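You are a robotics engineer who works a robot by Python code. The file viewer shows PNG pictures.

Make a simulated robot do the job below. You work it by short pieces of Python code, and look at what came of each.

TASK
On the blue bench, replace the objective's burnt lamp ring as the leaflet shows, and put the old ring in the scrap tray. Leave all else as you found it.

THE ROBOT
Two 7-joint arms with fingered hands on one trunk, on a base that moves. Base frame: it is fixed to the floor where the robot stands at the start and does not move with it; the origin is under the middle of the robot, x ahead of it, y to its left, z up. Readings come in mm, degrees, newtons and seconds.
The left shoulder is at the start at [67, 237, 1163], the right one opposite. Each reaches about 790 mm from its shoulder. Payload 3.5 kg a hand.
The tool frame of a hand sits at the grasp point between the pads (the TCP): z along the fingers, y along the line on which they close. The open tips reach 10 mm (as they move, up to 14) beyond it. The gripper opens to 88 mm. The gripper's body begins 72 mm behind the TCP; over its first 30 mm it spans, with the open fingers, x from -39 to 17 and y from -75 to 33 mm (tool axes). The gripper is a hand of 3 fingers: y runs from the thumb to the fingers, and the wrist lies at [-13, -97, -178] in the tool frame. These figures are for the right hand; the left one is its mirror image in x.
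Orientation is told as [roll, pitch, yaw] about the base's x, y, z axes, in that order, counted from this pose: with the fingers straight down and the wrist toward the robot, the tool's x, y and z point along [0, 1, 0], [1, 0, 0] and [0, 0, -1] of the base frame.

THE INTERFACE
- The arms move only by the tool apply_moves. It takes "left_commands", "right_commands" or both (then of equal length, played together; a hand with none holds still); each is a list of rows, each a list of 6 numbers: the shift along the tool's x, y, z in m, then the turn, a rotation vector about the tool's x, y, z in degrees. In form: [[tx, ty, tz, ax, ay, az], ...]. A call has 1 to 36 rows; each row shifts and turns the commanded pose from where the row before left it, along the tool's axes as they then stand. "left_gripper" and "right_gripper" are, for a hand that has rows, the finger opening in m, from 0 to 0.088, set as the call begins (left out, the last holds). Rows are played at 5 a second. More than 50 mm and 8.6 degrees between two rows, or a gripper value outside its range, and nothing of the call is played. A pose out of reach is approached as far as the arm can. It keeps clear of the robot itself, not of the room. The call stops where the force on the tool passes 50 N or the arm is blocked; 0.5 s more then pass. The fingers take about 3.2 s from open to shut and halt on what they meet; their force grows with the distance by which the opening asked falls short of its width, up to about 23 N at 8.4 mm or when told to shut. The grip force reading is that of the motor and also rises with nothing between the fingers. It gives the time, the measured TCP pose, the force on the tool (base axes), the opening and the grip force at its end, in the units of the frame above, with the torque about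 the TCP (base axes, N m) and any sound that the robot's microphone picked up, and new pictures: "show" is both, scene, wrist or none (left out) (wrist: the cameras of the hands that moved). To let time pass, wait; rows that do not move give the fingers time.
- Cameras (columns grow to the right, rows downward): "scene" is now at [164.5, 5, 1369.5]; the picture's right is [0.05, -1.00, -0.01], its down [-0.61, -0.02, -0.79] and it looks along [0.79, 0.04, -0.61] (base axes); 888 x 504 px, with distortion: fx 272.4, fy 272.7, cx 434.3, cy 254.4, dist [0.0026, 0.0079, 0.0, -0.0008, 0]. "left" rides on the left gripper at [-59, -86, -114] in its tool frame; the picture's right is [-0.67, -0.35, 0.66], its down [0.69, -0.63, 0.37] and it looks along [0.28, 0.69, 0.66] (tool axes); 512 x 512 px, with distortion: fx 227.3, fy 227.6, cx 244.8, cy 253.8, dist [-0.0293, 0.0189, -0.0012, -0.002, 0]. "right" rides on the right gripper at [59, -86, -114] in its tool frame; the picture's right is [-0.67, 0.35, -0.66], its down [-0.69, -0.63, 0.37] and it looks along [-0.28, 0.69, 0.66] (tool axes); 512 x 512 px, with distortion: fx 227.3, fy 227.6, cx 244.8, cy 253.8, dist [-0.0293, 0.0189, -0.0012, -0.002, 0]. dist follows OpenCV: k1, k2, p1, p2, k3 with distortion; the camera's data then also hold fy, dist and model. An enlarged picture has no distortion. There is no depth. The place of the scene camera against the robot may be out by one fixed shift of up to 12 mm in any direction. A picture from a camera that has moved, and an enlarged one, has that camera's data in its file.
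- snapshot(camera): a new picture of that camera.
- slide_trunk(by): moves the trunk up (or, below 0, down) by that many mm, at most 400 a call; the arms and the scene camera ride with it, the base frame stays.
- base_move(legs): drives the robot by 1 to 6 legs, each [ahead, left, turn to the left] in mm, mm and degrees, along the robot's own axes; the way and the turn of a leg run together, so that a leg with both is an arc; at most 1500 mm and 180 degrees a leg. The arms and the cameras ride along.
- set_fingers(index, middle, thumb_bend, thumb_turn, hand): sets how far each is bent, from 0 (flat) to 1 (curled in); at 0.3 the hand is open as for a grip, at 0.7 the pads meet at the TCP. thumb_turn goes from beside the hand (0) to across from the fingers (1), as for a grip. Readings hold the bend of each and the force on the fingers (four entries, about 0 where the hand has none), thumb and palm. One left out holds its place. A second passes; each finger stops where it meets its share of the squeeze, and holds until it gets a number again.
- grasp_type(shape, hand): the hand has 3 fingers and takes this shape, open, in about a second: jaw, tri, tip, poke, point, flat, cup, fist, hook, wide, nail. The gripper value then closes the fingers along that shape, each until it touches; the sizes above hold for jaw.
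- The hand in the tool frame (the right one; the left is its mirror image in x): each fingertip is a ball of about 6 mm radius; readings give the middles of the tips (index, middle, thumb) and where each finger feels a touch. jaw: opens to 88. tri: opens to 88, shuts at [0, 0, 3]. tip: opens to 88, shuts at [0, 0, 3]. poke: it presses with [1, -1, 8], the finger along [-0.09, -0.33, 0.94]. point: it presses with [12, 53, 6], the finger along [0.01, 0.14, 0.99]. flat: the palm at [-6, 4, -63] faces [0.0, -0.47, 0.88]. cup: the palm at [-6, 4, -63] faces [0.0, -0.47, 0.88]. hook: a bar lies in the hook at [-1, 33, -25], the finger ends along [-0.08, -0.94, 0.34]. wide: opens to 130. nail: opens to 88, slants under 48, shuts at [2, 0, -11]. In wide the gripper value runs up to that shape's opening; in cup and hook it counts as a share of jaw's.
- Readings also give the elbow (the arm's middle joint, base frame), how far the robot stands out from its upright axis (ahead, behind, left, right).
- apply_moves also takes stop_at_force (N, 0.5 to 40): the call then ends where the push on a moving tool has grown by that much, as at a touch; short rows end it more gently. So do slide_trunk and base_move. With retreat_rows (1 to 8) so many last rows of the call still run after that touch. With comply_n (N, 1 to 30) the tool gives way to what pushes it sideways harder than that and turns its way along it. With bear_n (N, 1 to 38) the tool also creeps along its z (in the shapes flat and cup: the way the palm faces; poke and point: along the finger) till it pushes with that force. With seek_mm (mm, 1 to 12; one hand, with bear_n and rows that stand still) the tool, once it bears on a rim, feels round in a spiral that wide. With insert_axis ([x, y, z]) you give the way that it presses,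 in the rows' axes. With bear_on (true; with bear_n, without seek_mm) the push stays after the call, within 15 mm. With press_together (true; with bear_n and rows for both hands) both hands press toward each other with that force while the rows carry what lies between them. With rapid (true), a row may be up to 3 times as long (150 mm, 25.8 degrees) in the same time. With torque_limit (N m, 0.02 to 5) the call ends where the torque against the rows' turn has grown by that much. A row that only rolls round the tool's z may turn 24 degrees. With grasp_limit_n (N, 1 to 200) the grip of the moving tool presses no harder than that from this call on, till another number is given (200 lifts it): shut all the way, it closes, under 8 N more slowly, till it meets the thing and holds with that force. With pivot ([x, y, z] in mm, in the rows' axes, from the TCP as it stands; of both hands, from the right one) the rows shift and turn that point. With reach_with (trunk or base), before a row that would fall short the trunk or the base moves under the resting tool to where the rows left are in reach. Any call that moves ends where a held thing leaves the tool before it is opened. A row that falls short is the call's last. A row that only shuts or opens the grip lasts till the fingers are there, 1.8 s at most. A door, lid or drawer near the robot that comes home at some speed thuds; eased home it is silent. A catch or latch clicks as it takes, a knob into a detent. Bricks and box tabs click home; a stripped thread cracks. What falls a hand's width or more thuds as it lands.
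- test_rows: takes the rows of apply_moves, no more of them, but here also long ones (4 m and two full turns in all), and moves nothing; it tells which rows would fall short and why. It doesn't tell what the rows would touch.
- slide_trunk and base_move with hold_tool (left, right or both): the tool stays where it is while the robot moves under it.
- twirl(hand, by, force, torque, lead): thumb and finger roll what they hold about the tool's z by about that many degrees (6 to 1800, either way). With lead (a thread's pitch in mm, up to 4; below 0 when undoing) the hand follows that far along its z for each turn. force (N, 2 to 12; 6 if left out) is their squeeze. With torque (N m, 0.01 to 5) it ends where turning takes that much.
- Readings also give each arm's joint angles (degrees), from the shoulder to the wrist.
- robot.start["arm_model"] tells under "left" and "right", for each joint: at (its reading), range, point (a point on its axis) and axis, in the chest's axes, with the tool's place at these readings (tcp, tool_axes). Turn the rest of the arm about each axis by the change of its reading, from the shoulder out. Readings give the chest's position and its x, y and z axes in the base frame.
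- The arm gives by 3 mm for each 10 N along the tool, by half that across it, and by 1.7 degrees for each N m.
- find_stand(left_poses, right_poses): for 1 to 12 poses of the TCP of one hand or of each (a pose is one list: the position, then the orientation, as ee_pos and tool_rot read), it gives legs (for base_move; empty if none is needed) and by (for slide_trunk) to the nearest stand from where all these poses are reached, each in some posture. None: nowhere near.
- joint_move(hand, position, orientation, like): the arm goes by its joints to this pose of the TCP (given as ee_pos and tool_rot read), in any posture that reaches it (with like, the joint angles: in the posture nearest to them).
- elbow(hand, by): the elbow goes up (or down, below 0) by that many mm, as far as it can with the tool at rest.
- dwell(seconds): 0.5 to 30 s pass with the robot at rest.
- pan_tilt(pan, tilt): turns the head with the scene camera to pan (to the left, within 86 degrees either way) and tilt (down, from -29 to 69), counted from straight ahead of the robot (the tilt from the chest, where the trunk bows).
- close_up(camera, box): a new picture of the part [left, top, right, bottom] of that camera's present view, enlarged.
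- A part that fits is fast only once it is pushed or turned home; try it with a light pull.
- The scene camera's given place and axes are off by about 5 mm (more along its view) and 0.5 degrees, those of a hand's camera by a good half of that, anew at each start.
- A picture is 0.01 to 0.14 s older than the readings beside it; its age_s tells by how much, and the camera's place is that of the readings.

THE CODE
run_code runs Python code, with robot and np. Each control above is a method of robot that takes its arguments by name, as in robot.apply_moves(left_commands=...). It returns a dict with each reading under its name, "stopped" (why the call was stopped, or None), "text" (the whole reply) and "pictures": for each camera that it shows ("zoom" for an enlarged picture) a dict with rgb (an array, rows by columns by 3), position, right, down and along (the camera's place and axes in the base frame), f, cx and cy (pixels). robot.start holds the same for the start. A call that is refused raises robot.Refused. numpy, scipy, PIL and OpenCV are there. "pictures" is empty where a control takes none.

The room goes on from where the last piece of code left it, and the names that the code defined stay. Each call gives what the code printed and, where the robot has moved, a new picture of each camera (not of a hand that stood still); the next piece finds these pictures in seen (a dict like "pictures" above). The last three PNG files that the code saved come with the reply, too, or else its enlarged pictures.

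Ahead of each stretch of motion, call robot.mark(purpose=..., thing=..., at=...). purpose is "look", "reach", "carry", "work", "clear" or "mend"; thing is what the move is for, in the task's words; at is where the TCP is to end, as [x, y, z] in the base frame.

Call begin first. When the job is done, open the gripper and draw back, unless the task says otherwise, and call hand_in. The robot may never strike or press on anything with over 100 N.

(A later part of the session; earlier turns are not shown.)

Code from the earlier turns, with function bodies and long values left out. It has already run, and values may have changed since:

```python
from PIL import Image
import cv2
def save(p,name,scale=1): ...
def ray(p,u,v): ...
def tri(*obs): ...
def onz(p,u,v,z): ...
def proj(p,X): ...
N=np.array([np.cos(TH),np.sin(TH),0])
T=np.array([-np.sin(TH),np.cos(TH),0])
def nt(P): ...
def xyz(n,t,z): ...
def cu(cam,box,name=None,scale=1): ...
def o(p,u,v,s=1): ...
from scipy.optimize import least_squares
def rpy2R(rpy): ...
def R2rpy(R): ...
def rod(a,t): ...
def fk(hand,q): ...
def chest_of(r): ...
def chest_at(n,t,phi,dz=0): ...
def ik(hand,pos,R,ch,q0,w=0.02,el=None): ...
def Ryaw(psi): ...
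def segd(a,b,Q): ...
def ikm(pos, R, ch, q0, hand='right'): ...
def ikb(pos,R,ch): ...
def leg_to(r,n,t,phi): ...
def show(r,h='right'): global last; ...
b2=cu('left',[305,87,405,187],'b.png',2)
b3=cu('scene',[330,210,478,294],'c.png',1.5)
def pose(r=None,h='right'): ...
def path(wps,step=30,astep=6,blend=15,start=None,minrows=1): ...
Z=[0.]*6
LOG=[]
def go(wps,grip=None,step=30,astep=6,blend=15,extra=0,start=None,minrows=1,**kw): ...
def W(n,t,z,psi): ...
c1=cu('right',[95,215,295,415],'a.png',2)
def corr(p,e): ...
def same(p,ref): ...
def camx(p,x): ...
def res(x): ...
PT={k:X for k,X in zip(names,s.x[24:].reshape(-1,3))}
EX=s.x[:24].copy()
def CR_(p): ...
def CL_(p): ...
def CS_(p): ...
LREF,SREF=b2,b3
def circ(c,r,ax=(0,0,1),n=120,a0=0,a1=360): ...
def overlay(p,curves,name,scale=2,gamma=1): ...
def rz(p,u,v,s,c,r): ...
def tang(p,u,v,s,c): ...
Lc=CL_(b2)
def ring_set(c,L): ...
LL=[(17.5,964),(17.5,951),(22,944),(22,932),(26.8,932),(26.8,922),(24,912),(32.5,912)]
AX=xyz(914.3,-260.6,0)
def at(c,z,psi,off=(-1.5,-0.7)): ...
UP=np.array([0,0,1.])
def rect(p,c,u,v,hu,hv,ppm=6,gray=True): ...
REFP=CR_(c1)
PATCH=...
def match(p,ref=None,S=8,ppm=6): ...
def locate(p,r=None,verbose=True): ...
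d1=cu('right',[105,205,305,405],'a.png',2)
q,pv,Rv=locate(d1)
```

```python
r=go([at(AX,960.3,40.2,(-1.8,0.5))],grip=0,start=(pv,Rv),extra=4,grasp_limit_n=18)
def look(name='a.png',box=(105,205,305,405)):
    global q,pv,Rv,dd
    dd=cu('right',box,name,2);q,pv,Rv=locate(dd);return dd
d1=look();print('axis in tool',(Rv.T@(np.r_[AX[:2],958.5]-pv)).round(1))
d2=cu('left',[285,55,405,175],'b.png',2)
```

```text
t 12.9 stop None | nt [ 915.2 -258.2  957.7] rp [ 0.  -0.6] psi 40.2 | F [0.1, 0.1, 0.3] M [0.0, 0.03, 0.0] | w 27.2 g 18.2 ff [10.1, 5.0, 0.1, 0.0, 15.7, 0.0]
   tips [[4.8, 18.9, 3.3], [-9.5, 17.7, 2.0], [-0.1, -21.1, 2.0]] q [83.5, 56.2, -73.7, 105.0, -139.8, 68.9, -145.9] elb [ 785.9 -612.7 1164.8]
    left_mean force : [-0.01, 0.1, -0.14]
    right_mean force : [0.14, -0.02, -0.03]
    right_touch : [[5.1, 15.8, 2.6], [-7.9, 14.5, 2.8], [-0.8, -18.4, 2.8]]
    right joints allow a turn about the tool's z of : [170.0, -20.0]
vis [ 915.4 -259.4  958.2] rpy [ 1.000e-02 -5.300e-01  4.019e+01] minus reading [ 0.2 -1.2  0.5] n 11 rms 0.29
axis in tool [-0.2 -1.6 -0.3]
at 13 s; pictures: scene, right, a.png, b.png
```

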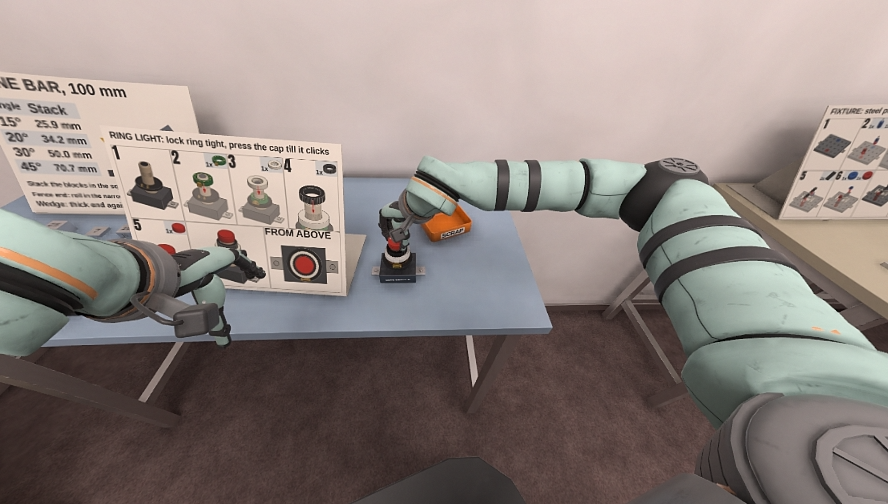

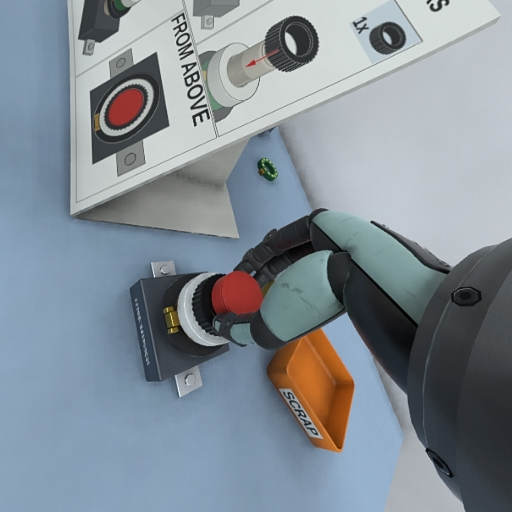

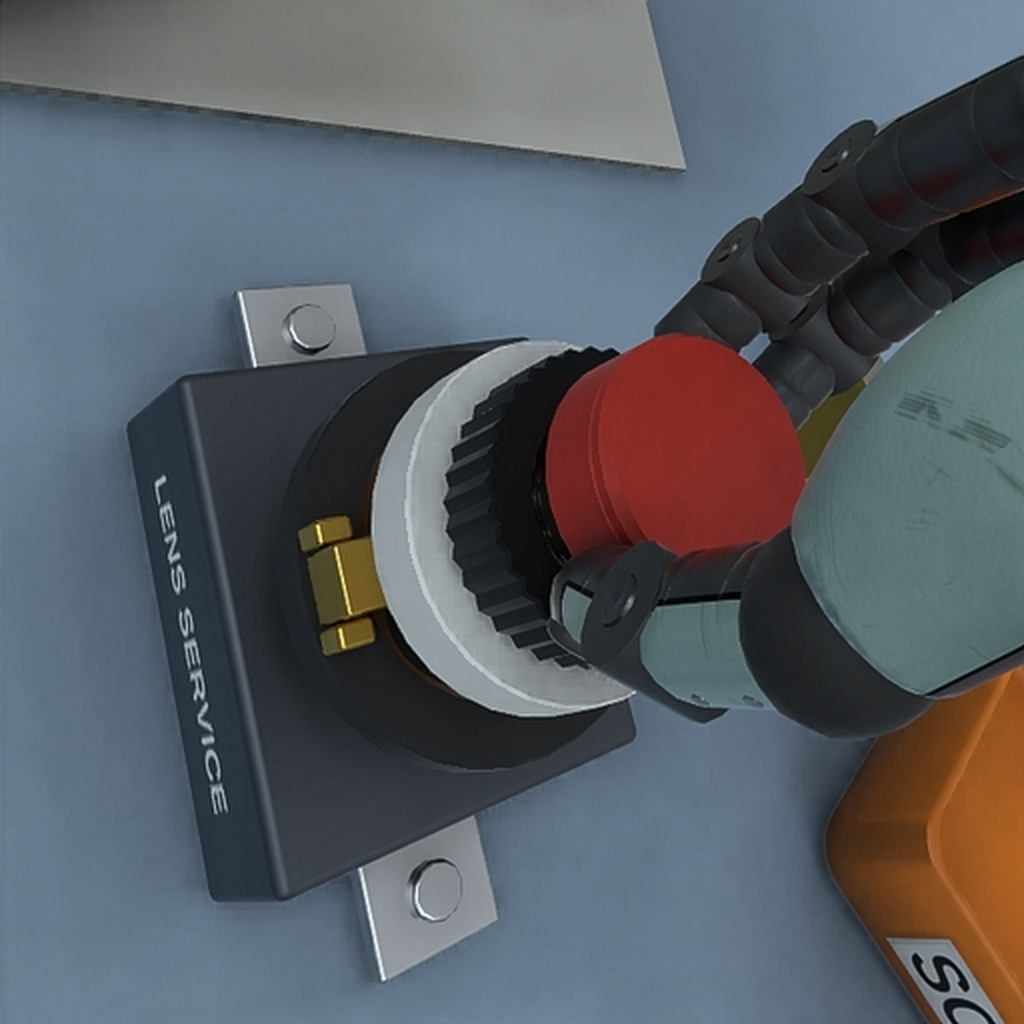

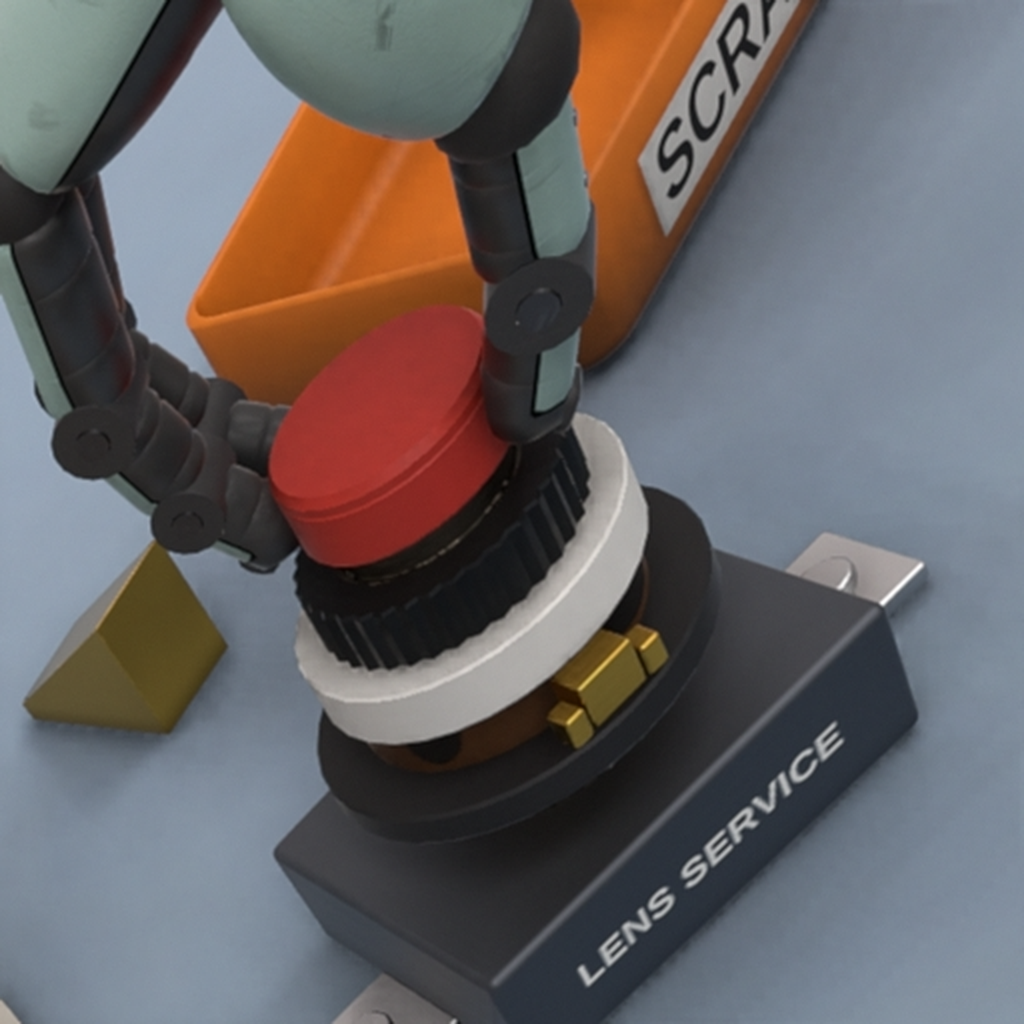

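```python
CAP_HOME=(pv.copy(),Rv.copy());cap_pic=q;capL=d2
robot.mark(purpose='work',thing='red cap',at=list(pv+[0,0,28]))
def up_rows(ds,R=None):
    R=pose()[1] if R is None else R
    return [list(map(float,R.T@np.array([0,0,d/1000])))+[0,0,0] for d in ds]
def do(rows,grip=None,**kw):
    if grip is not None: kw['right_gripper']=grip/1000
    r=robot.apply_moves(right_commands=rows,**kw);show(r);LOG.append(r);return r
r=do(up_rows([1.5,2,2,2.5,3,4,5,5,3]))
d1=look();d2=cu('left',[275,45,405,175],'b.png',2)
```

```text
t 15.0 stop None | nt [ 913.8 -258.1  986.9] rp [ 0.  -0.6] psi 40.2 | F [0.0, 0.0, 0.2] M [0.0, 0.02, 0.02] | w 26.3 g 18.0 ff [10.5, 5.4, 0.0, 0.0, 16.1, 0.1]
   tips [[4.8, 18.9, 3.3], [-9.5, 17.7, 2.0], [-0.5, -21.4, 2.3]] q [86.7, 57.4, -72.9, 105.7, -136.8, 71.2, -147.6] elb [ 786.1 -615.2 1185.5]
    right_touch : [[4.4, 15.3, 2.5], [-7.5, 13.5, 2.8], [-0.3, -17.7, 1.8]]
    right joints allow a turn about the tool's z of : [170.0, -20.0]
    heard : pop
vis [ 913.7 -258.9  986.2] rpy [ 0.   -0.58 40.24] minus reading [-0.2 -0.8 -0.7] n 12 rms 0.17
at 15 s; pictures: scene, right, a.png, b.png
```

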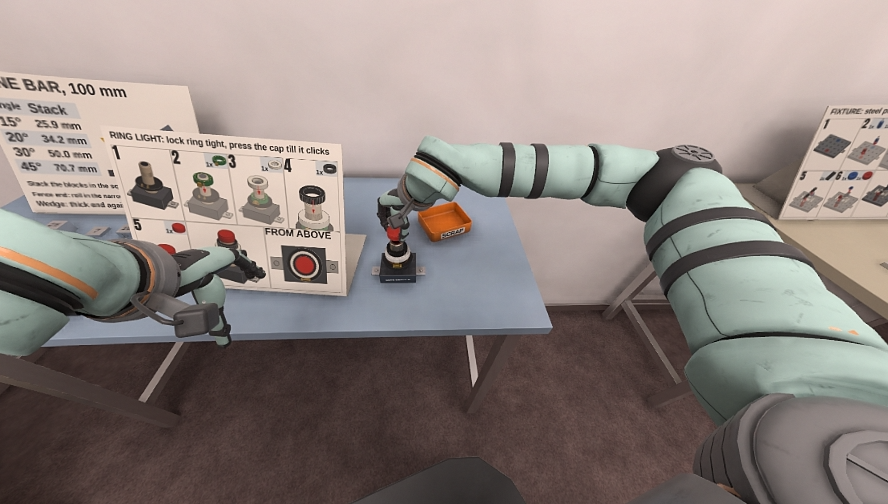

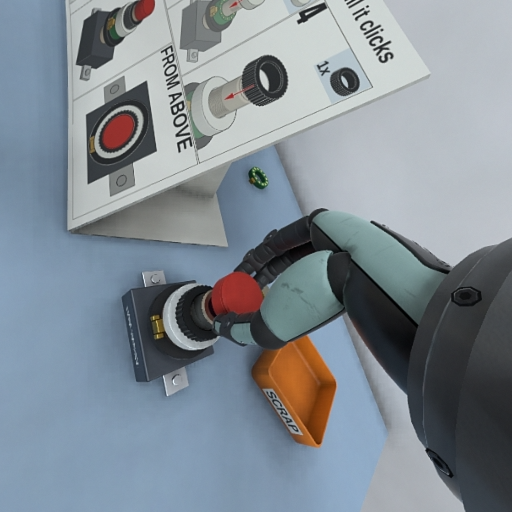

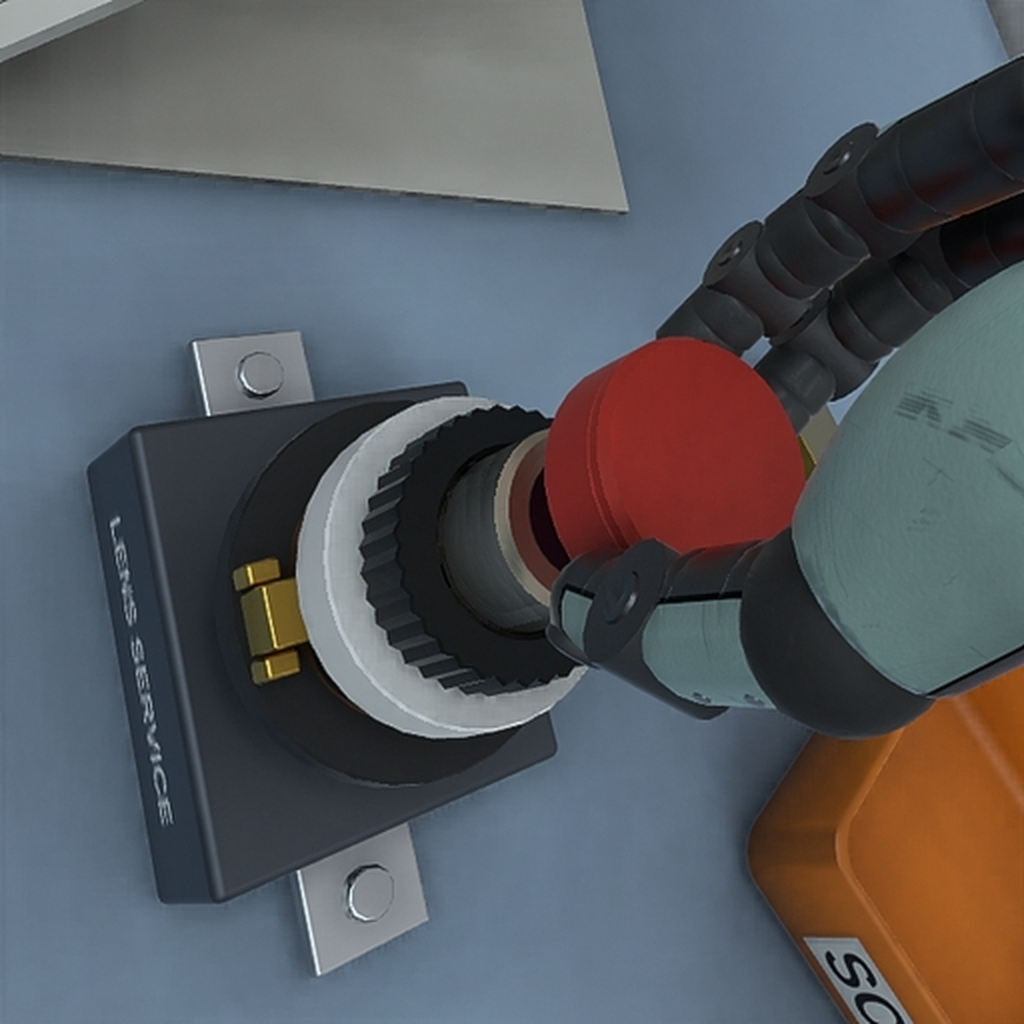

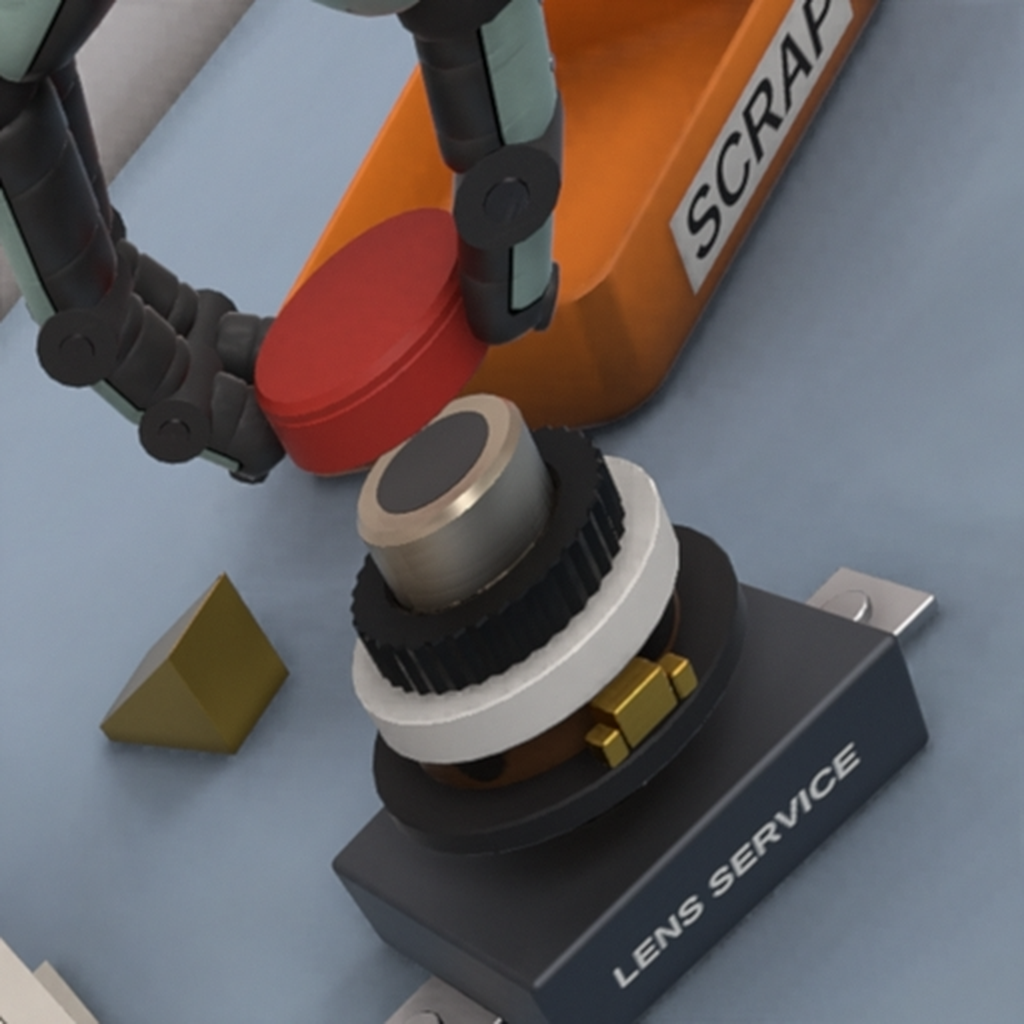

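```python
barrelL=d2
P_CAP=xyz(935,-505,0);P_LOCK=xyz(910,-448,0);P_DIF=xyz(895,-380,0)
wp=[at(xyz(922,-350,0),990,38),at(P_CAP,930,35),at(P_CAP,880,35)]
print(robot.test_rows(right_commands=path(wp))['text'])
robot.mark(purpose='carry',thing='red cap',at=list(at(P_CAP,870,35)[0]))
r=go(wp,start=(pv,Rv),blend=22)
r=do(up_rows([-2]*4+[-1.5]*6),stop_at_force=2)
d1=cu('right',(150,215,310,375),'a.png',2);d3=cu('scene',[420,220,568,304],'b.png',1.5)
```

```text
every row is in reach
right fingertips at the last pose, as now bent (base frame): [[1045.0, -211.0, 877.0], [1056.0, -221.0, 877.0], [1023.0, -246.0, 878.0]]
t 18.8 stop None | nt [ 935.6 -505.   881.5] rp [-0.2  0.2] psi 35.1 | F [0.0, -0.5, -0.1] M [-0.02, -0.01, 0.02] | w 25.8 g 18.0 ff [11.6, 5.8, 0.1, 0.0, 17.4, 0.0]
   tips [[4.8, 18.9, 3.3], [-8.8, 18.1, 3.2], [-1.2, -20.9, 2.1]] q [59.9, 88.3, -72.2, 109.9, -124.4, 38.6, -156.8] elb [ 681.3 -765.8 1176.1]
    right_touch : [[4.5, 16.8, 2.4], [-8.3, 15.1, 2.9], [0.4, -17.9, 1.9]]
    right joints allow a turn about the tool's z of : [360.0, 0.0]
t 21.1 stop stopped in row 9 (right hand): the force on the tool changed by as much as was asked; the commanded pose now lies on the row's line, as far along as the tool got | nt [ 935.5 -505.8  870.5] rp [-0.2  0.2] psi 35.1 | F [0.8, -0.2, -0.8] M [-0.02, 0.0, 0.03] | w 25.8 g 18.5 ff [10.9, 5.4, 0.0, 0.0, 16.5, 0.0]
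   tips [[4.8, 18.9, 3.3], [-9.9, 17.5, 3.0], [-1.0, -21.7, 1.7]] q [58.7, 87.0, -72.4, 109.0, -126.0, 37.7, -155.6] elb [ 685.6 -764.3 1169.5]
    right_touch : [[4.7, 15.6, 2.8], [-8.3, 15.8, 3.4], [1.2, -18.0, 1.5]]
    right joints allow a turn about the tool's z of : [360.0, 0.0]
    stopped in row 9 (right hand) : the force on the tool changed by as much as was asked; the commanded pose now lies on the row's line, as far along as the tool got
at 21 s; pictures: scene, right, a.png, b.png
```

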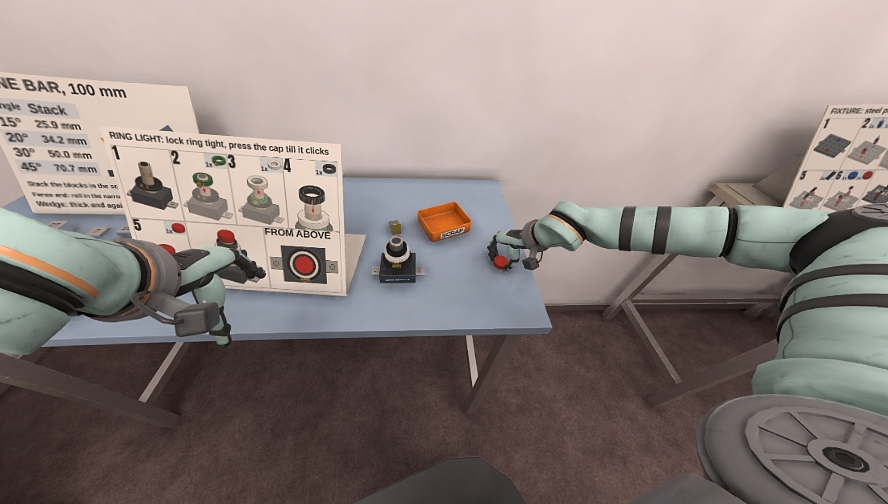

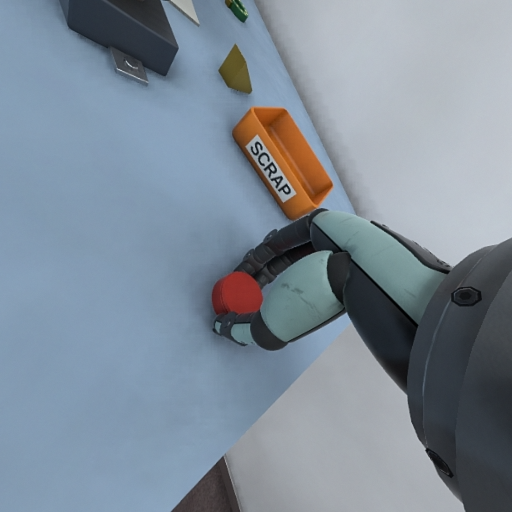

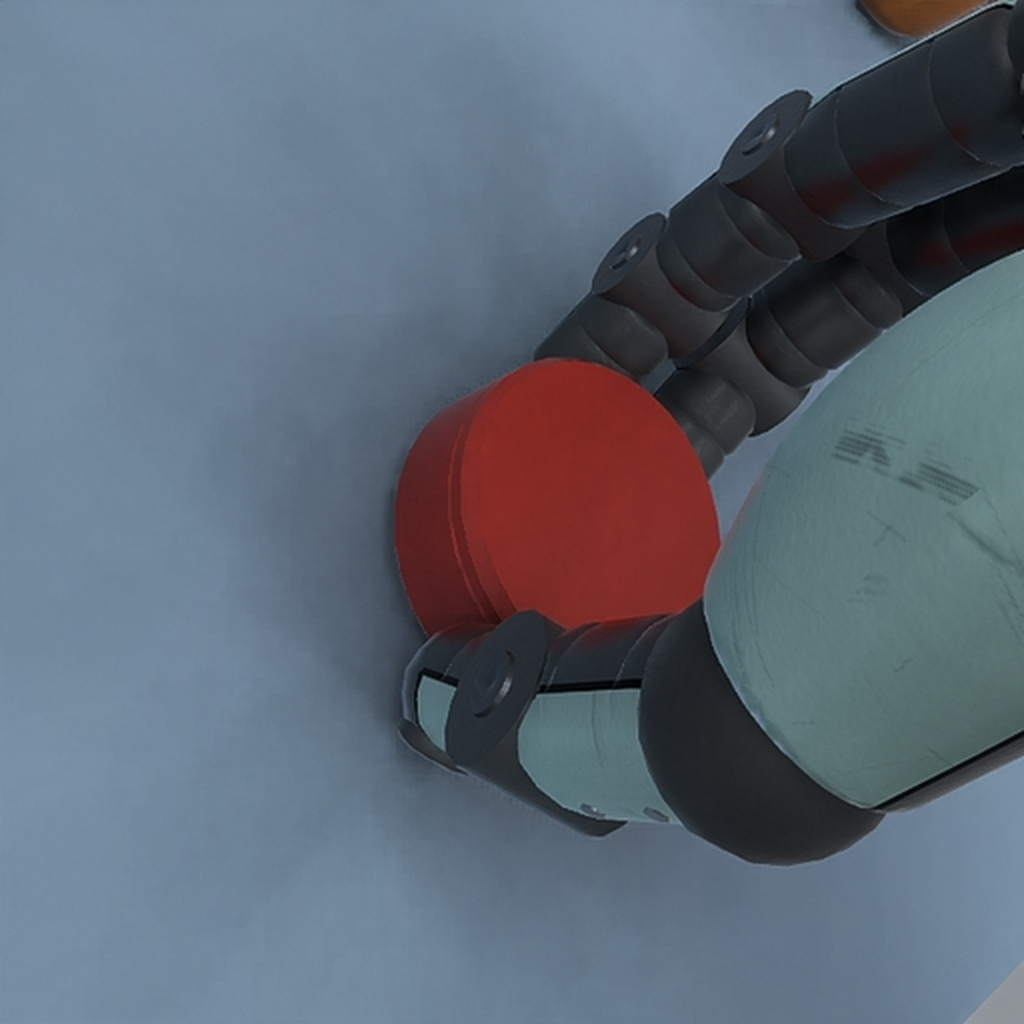

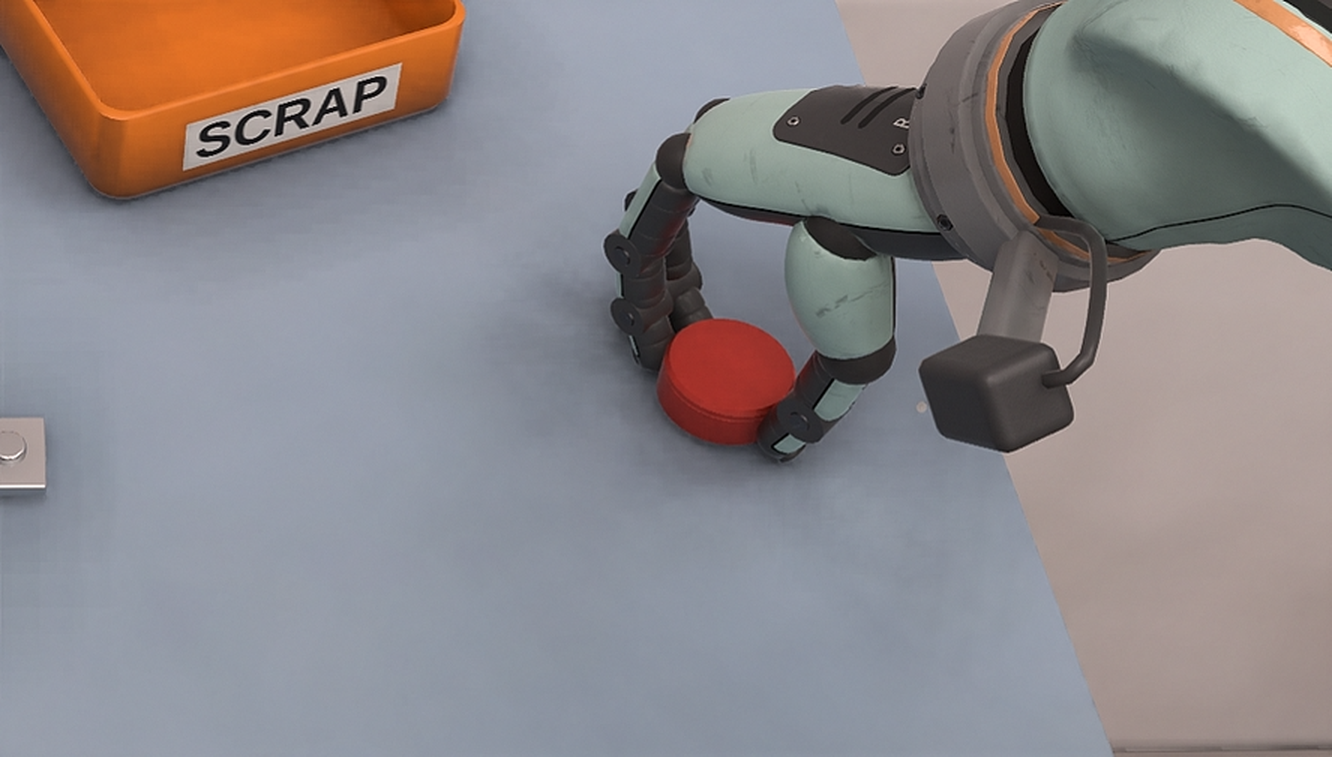

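```python
CAP_DROP=pose()
robot.mark(purpose='clear',thing='red cap',at=list(at(P_CAP,910,35)[0]))
r=do([Z],grip=46)
robot.mark(purpose='reach',thing='lock ring',at=list(at(AX,943,38,(0,0))[0]))
r=go([at(P_CAP,940,35),at(xyz(922,-360,0),988,37),at(AX,985,38,(0,-1))],grip=88,blend=22)
r=robot.grasp_type(shape='tip',hand='right');show(r)
d1=look();d2=cu('left',[275,45,405,175],'b.png',2);d3=cu('scene',[420,220,568,304],'c.png',1.5)
```

```text
t 22.4 stop None | nt [ 935.4 -505.9  870.7] rp [-0.2  0.2] psi 35.1 | F [-0.1, -0.5, 0.8] M [-0.01, 0.0, -0.03] | w 45.7 g 0.0 ff [0.1, 0.3, 0.0, 0.0, 0.1, 0.0]
   tips [[4.8, 28.1, 3.4], [-9.2, 29.5, 3.5], [-0.5, -29.3, 2.4]] q [58.7, 87.0, -72.4, 109.0, -126.1, 37.7, -155.6] elb [ 685.6 -764.3 1169.5]
    left_mean force : [-0.23, 0.06, 0.08]
    right_mean force : [-0.24, -0.1, 0.42]
    right_touch : [None, [-6.0, 29.2, 10.2], None]
    right joints allow a turn about the tool's z of : [360.0, 0.0]
t 25.5 stop None | nt [ 915.  -258.   984.5] rp [0. 0.] psi 37.5 | F [0.1, -0.1, 0.3] M [-0.04, 0.01, 0.0] | w 81.3 g 0.1 ff [0.0, 0.0, 0.0, 0.1, 0.0, 0.1]
   tips [[5.6, 48.4, 1.5], [-9.9, 49.8, 3.3], [-0.6, -50.0, 1.1]] q [86.5, 56.4, -72.5, 105.1, -138.7, 73.8, -145.9] elb [ 785.1 -608.  1181.4]
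    right joints allow a turn about the tool's z of : [160.0, -20.0]
t 26.4 stop None | nt [ 915.2 -257.5  985. ] rp [ 0.  -0.1] psi 37.5 | F [-0.3, 0.1, 0.0] M [0.03, 0.04, 0.02] | w 78.3 g 0.1 ff [0.1, 0.0, 0.0, 0.0, 0.0, 0.0]
   tips [[-0.1, 49.9, 1.3], [-8.1, -2.3, -35.0], [-0.6, -50.0, 1.1]] q [86.5, 56.3, -72.5, 105.1, -138.7, 73.8, -145.9] elb [ 785.1 -608.  1181.4]
vis [ 913.8 -259.1  985.5] rpy [ 3.000e-02 -1.000e-01  3.749e+01] minus reading [-1.3 -1.7  0.5] n 10 rms 0.2
at 28 s; pictures: scene, right, a.png, b.png, c.png
```

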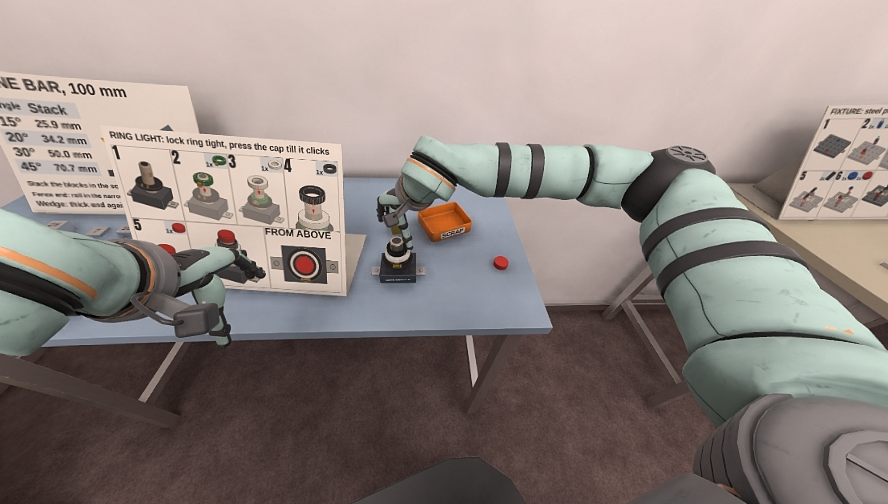

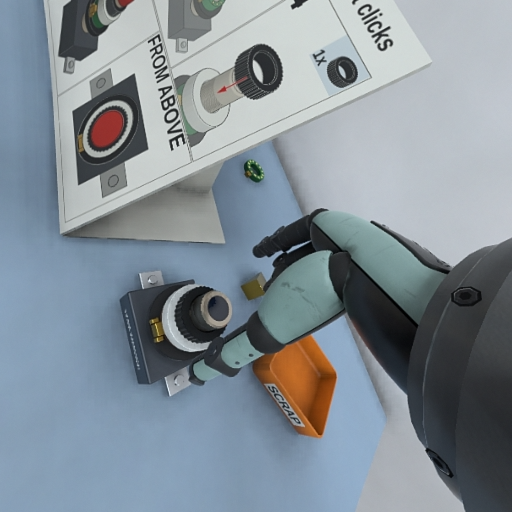

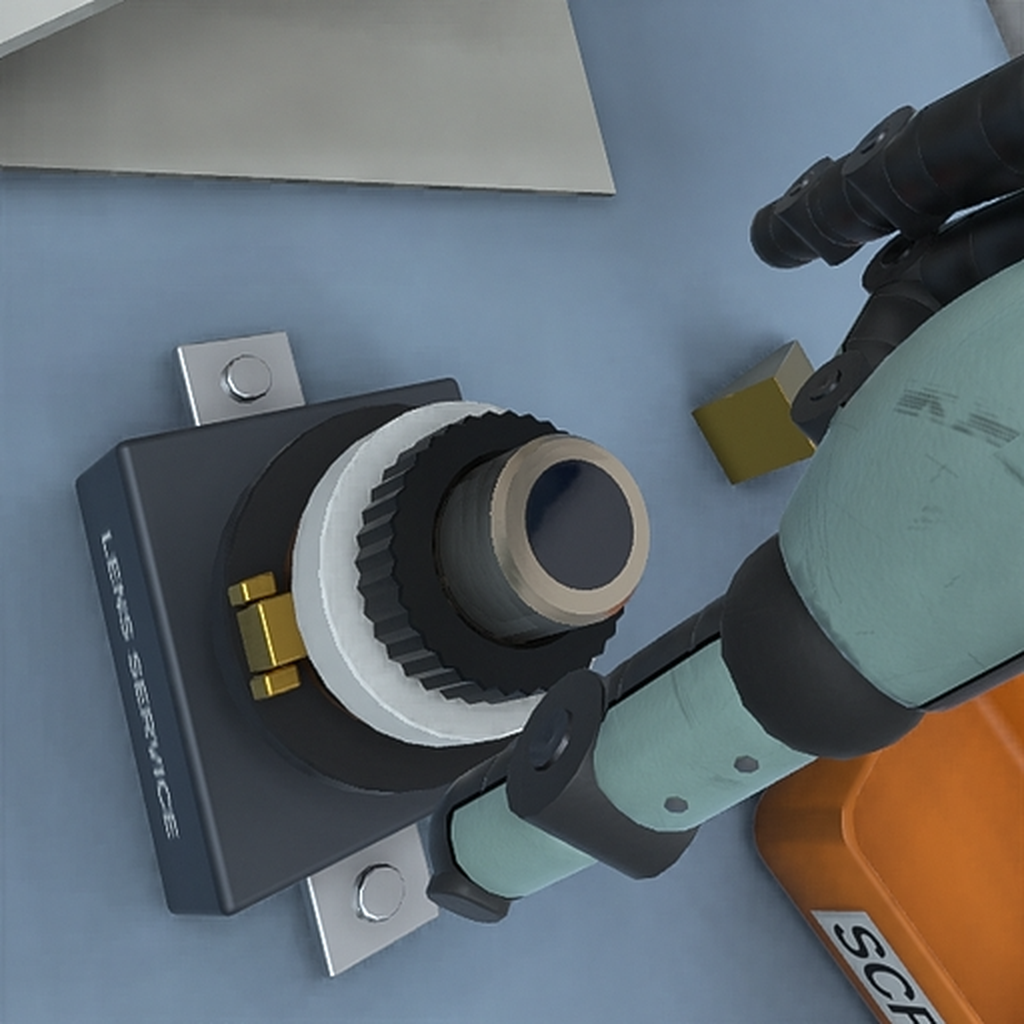

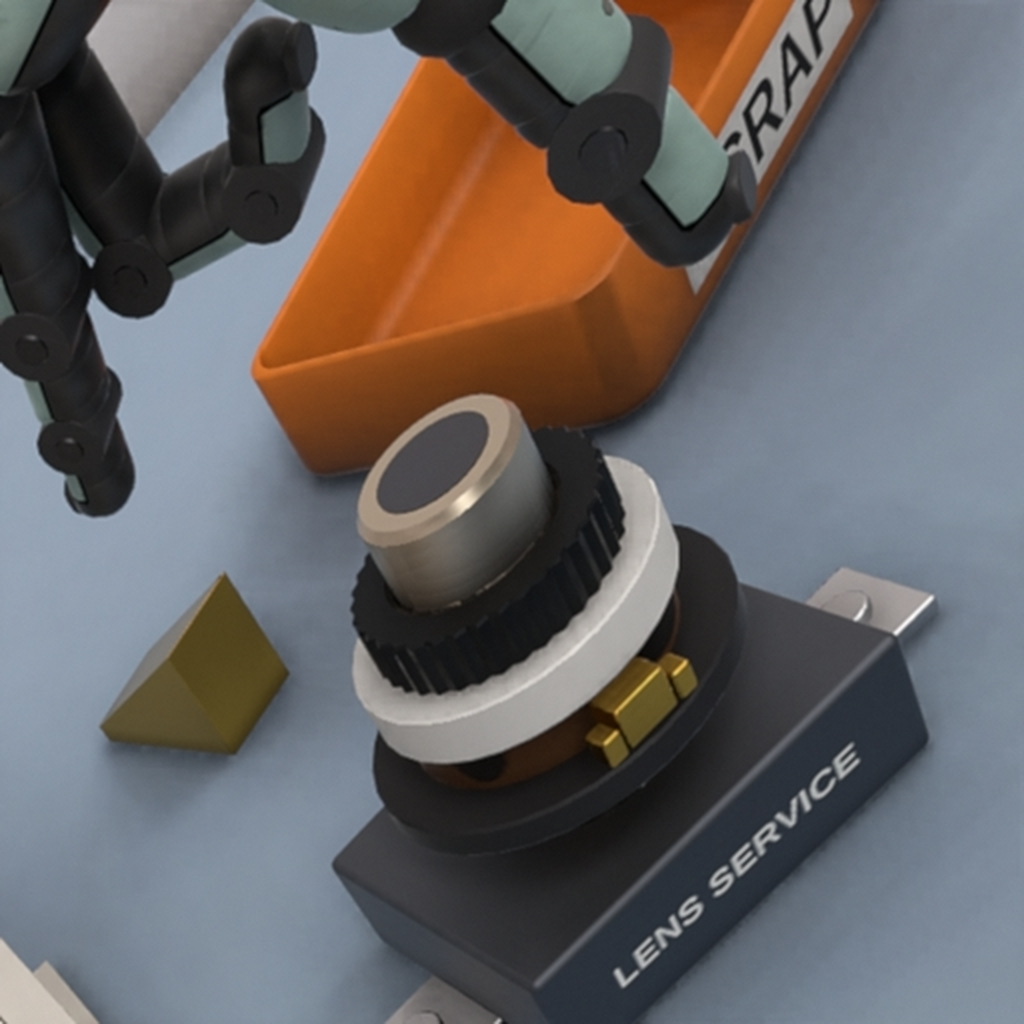

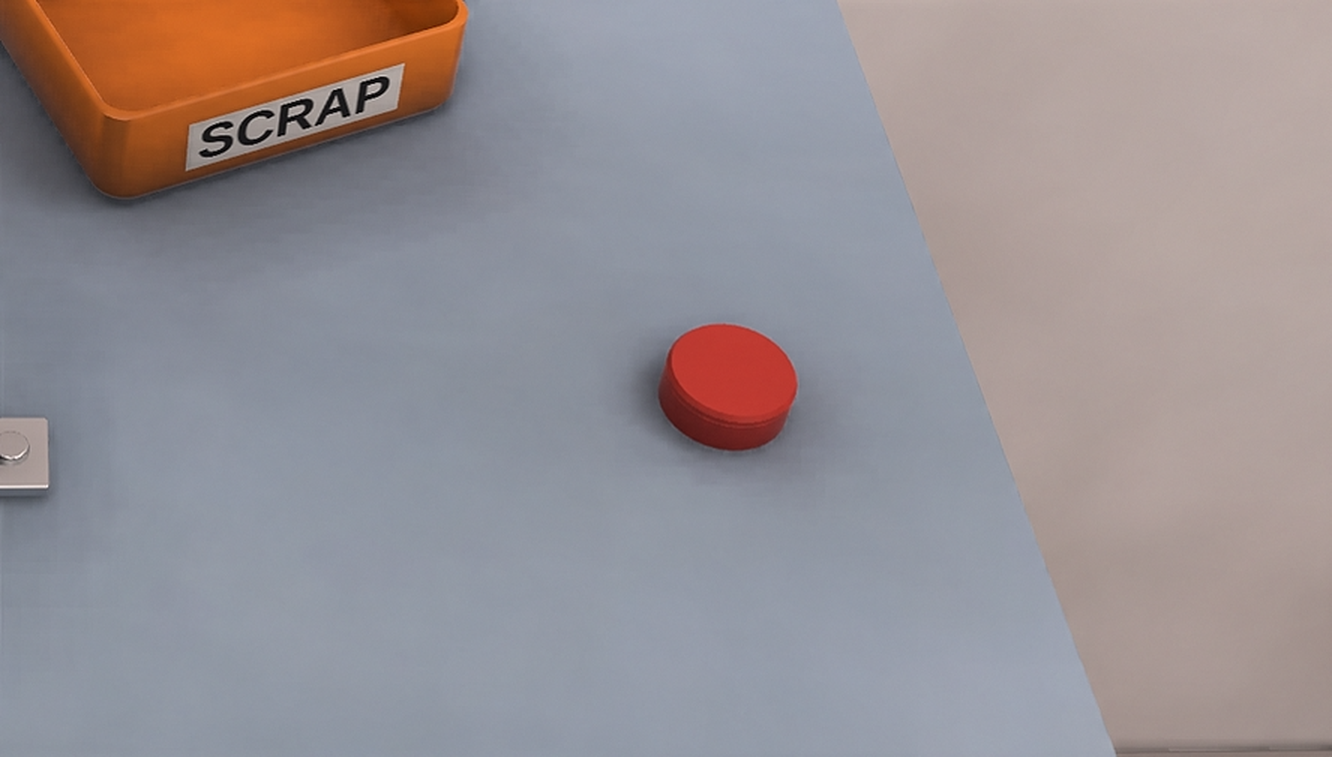

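```python
Lc=CL_(d2)
def tl(X): return (Rv.T@(np.array(X)-pv)).round(1)
for nm,a,b in [('DIP',(825,386),(257,208)),('PIP',(897,255),(127,278)),('lens',(579,524),(433,462)),('index',(785,235),(99,482))]:
    X,e=tri(o(q,*a,2),o(Lc,*b,2));print(nm,nt(X),tl(X),e)
def edgefit(views,model,x0,sig,S=5,iters=3,ch=None):
    """views: list of (pic, [(curve index, a0, a1, sign)]); model(x)-> list of (centre,r,axis)"""
    from scipy.ndimage import map_coordinates,gaussian_filter
    x=np.array(x0,float);x0=x.copy()
    for it in range(iters):
        data=[];cs=model(x)
        for p,arcs in views:
            im=gaussian_filter(np.asarray(p['rgb']).astype(float),(.7,.7,0))
            for ci,a0,a1 in arcs:
                n=max(4,int(abs(a1-a0)/4));uv=proj(p,circ(*cs[ci],n=n,a0=a0,a1=a1));tg=np.gradient(uv,axis=0);tg/=np.linalg.norm(tg,axis=1)[:,None];nr=np.c_[tg[:,1],-tg[:,0]]
                ss=np.arange(-S,S+.01,.25);G=uv[:,None]+ss[None,:,None]*nr[:,None]
                pr=np.stack([map_coordinates(im[...,k],[G[...,1],G[...,0]],order=3,mode='nearest') for k in range(3)],-1)
                g=np.linalg.norm(np.gradient(pr,axis=1),axis=2);j=g.argmax(1);ok=(j>0)&(j<len(ss)-1)&(g.max(1)>.6)
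                data.append((p,ci,a0,a1,n,G[np.arange(n),j],nr,ok))
        def f(x):
            cs=model(x);return np.concatenate([(((proj(p,circ(*cs[ci],n=n,a0=a0,a1=a1))-E)*nr).sum(1))[ok]/.5 for p,ci,a0,a1,n,E,nr,ok in data]+[(x-x0)/np.array(sig)])
        s=least_squares(f,x,loss='cauchy' if it else 'soft_l1',diff_step=None);x=s.x;S=max(2,S*.6)
    print('fit',x.round(2),'med res px',round(float(np.median(abs(s.fun[:-len(x)])))*.5,2),'n',len(s.fun)-len(x))
    return x
def mb(x): return [(xyz(x[0],x[1],x[2]),x[3],UP),(xyz(x[0],x[1],x[4]),x[5],UP)]
xb=edgefit([(q,[(0,0,360),(1,120,250)]),(Lc,[(0,0,360),(1,90,220)])],mb,[914.3,-260.6,962.5,9,961,13],[3,3,3,1,3,1])
overlay(q,[circ(*c) for c in mb(xb)],'a.png');overlay(Lc,[circ(*c) for c in mb(xb)],'b.png')
barrel_pic=q
```

```text
DIP [ 913.  -255.1 1015.5] [  3.7   1.9 -30. ] [0.5, 0.5]
PIP [ 935.  -241.4 1015. ] [  1.2  27.7 -29.5] [0.6, 0.6]
lens [ 913.3 -260.5  962.6] [-0.7 -1.3 22.9] [0.0, 0.0]
index [ 953.8 -226.8  984.6] [ 1.4 51.4  1. ] [0.6, 0.6]
fit [ 913.74 -260.44  962.48    9.49  960.47   13.9 ] med res px 0.23 n 244
at 28 s; pictures: a.png, b.png
```

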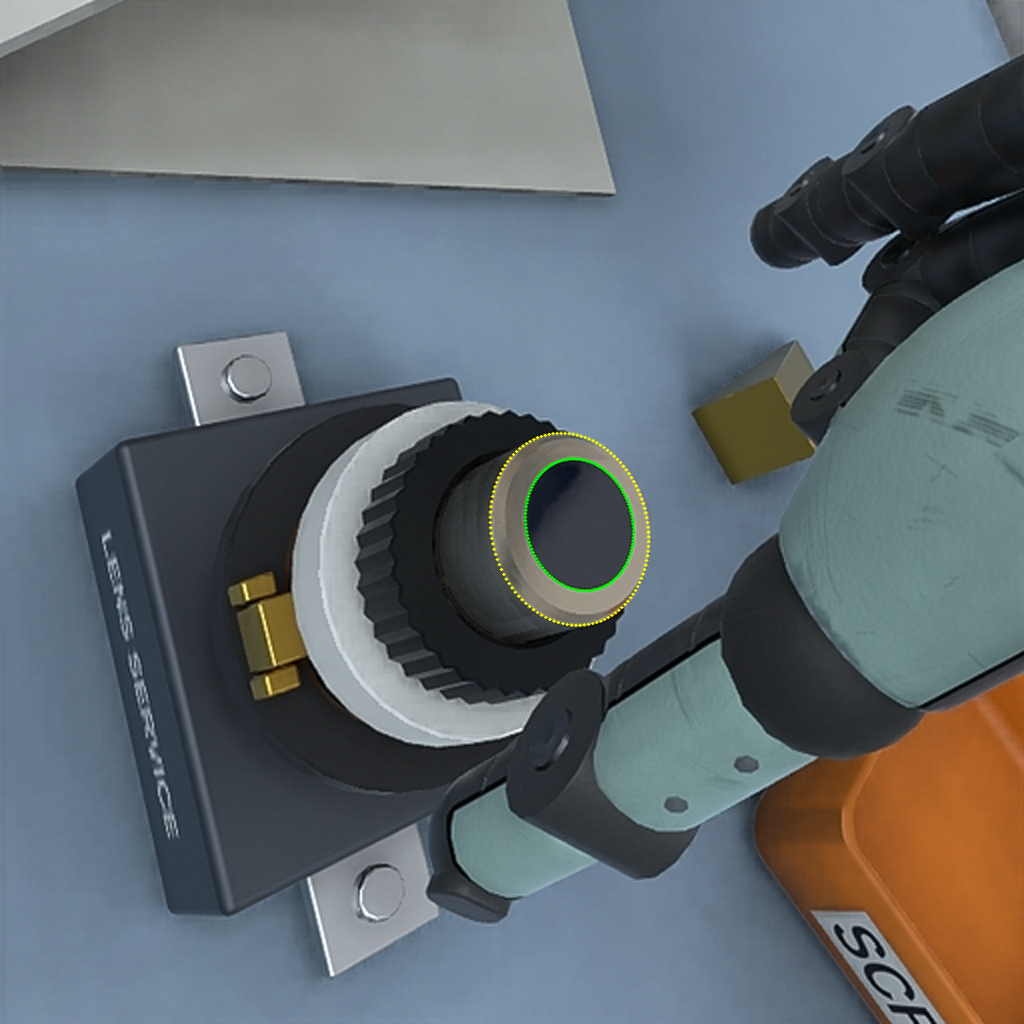

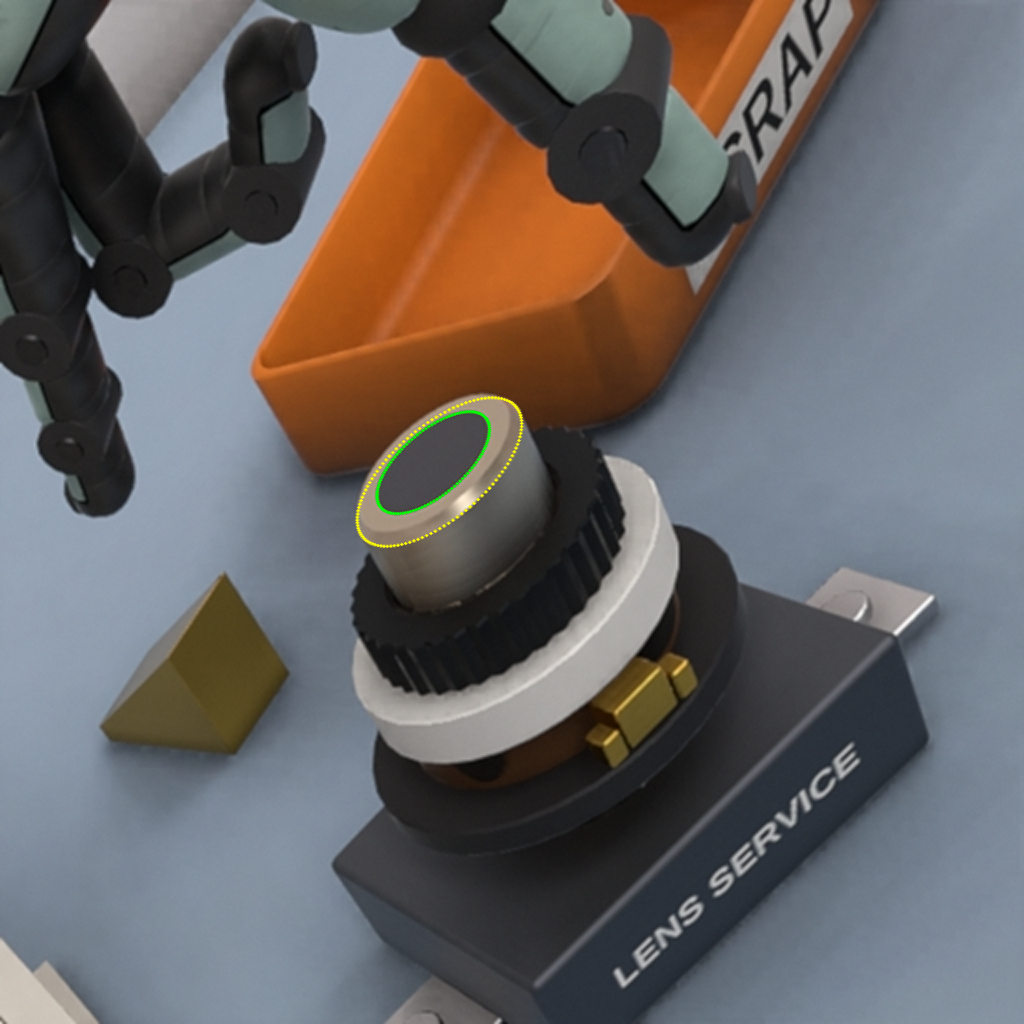

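```python
AX=xyz(913.9,-260.5,0)
lf=cu('right',[160,35,290,165],'c.png',2)
r=go([at(AX,943.7,37.5,(0,-0.3))],grip=54,start=(pv,Rv),step=12,extra=2)
d1=look();d2=cu('left',[285,55,405,175],'b.png',2);print(tl(np.r_[AX[:2],939]))
```

```text
t 32.2 stop None | nt [ 914.8 -259.   941.9] rp [0.1 0. ] psi 38.1 | F [0.0, -0.1, 0.0] M [0.01, 0.02, 0.01] | w 57.4 g 0.1 ff [0.0, 0.0, 0.0, 0.1, 0.0, 0.0]
   tips [[-0.4, 32.8, 3.7], [-6.9, -3.0, -39.4], [-0.6, -33.2, 3.5]] q [82.0, 55.0, -74.2, 104.5, -142.7, 69.8, -143.2] elb [ 780.5 -612.6 1156.9]
    left_mean force : [0.14, -0.15, -0.36]
    right_mean force : [-0.16, 0.13, 0.14]
    right joints allow a turn about the tool's z of : [160.0, -20.0]
vis [ 914.4 -259.   943.7] rpy [ 0.12  0.12 38.1 ] minus reading [-0.4 -0.   1.8] n 11 rms 0.4
[-0.8 -1.3  4.7]
at 32 s; pictures: scene, right, c.png, a.png, b.png
```

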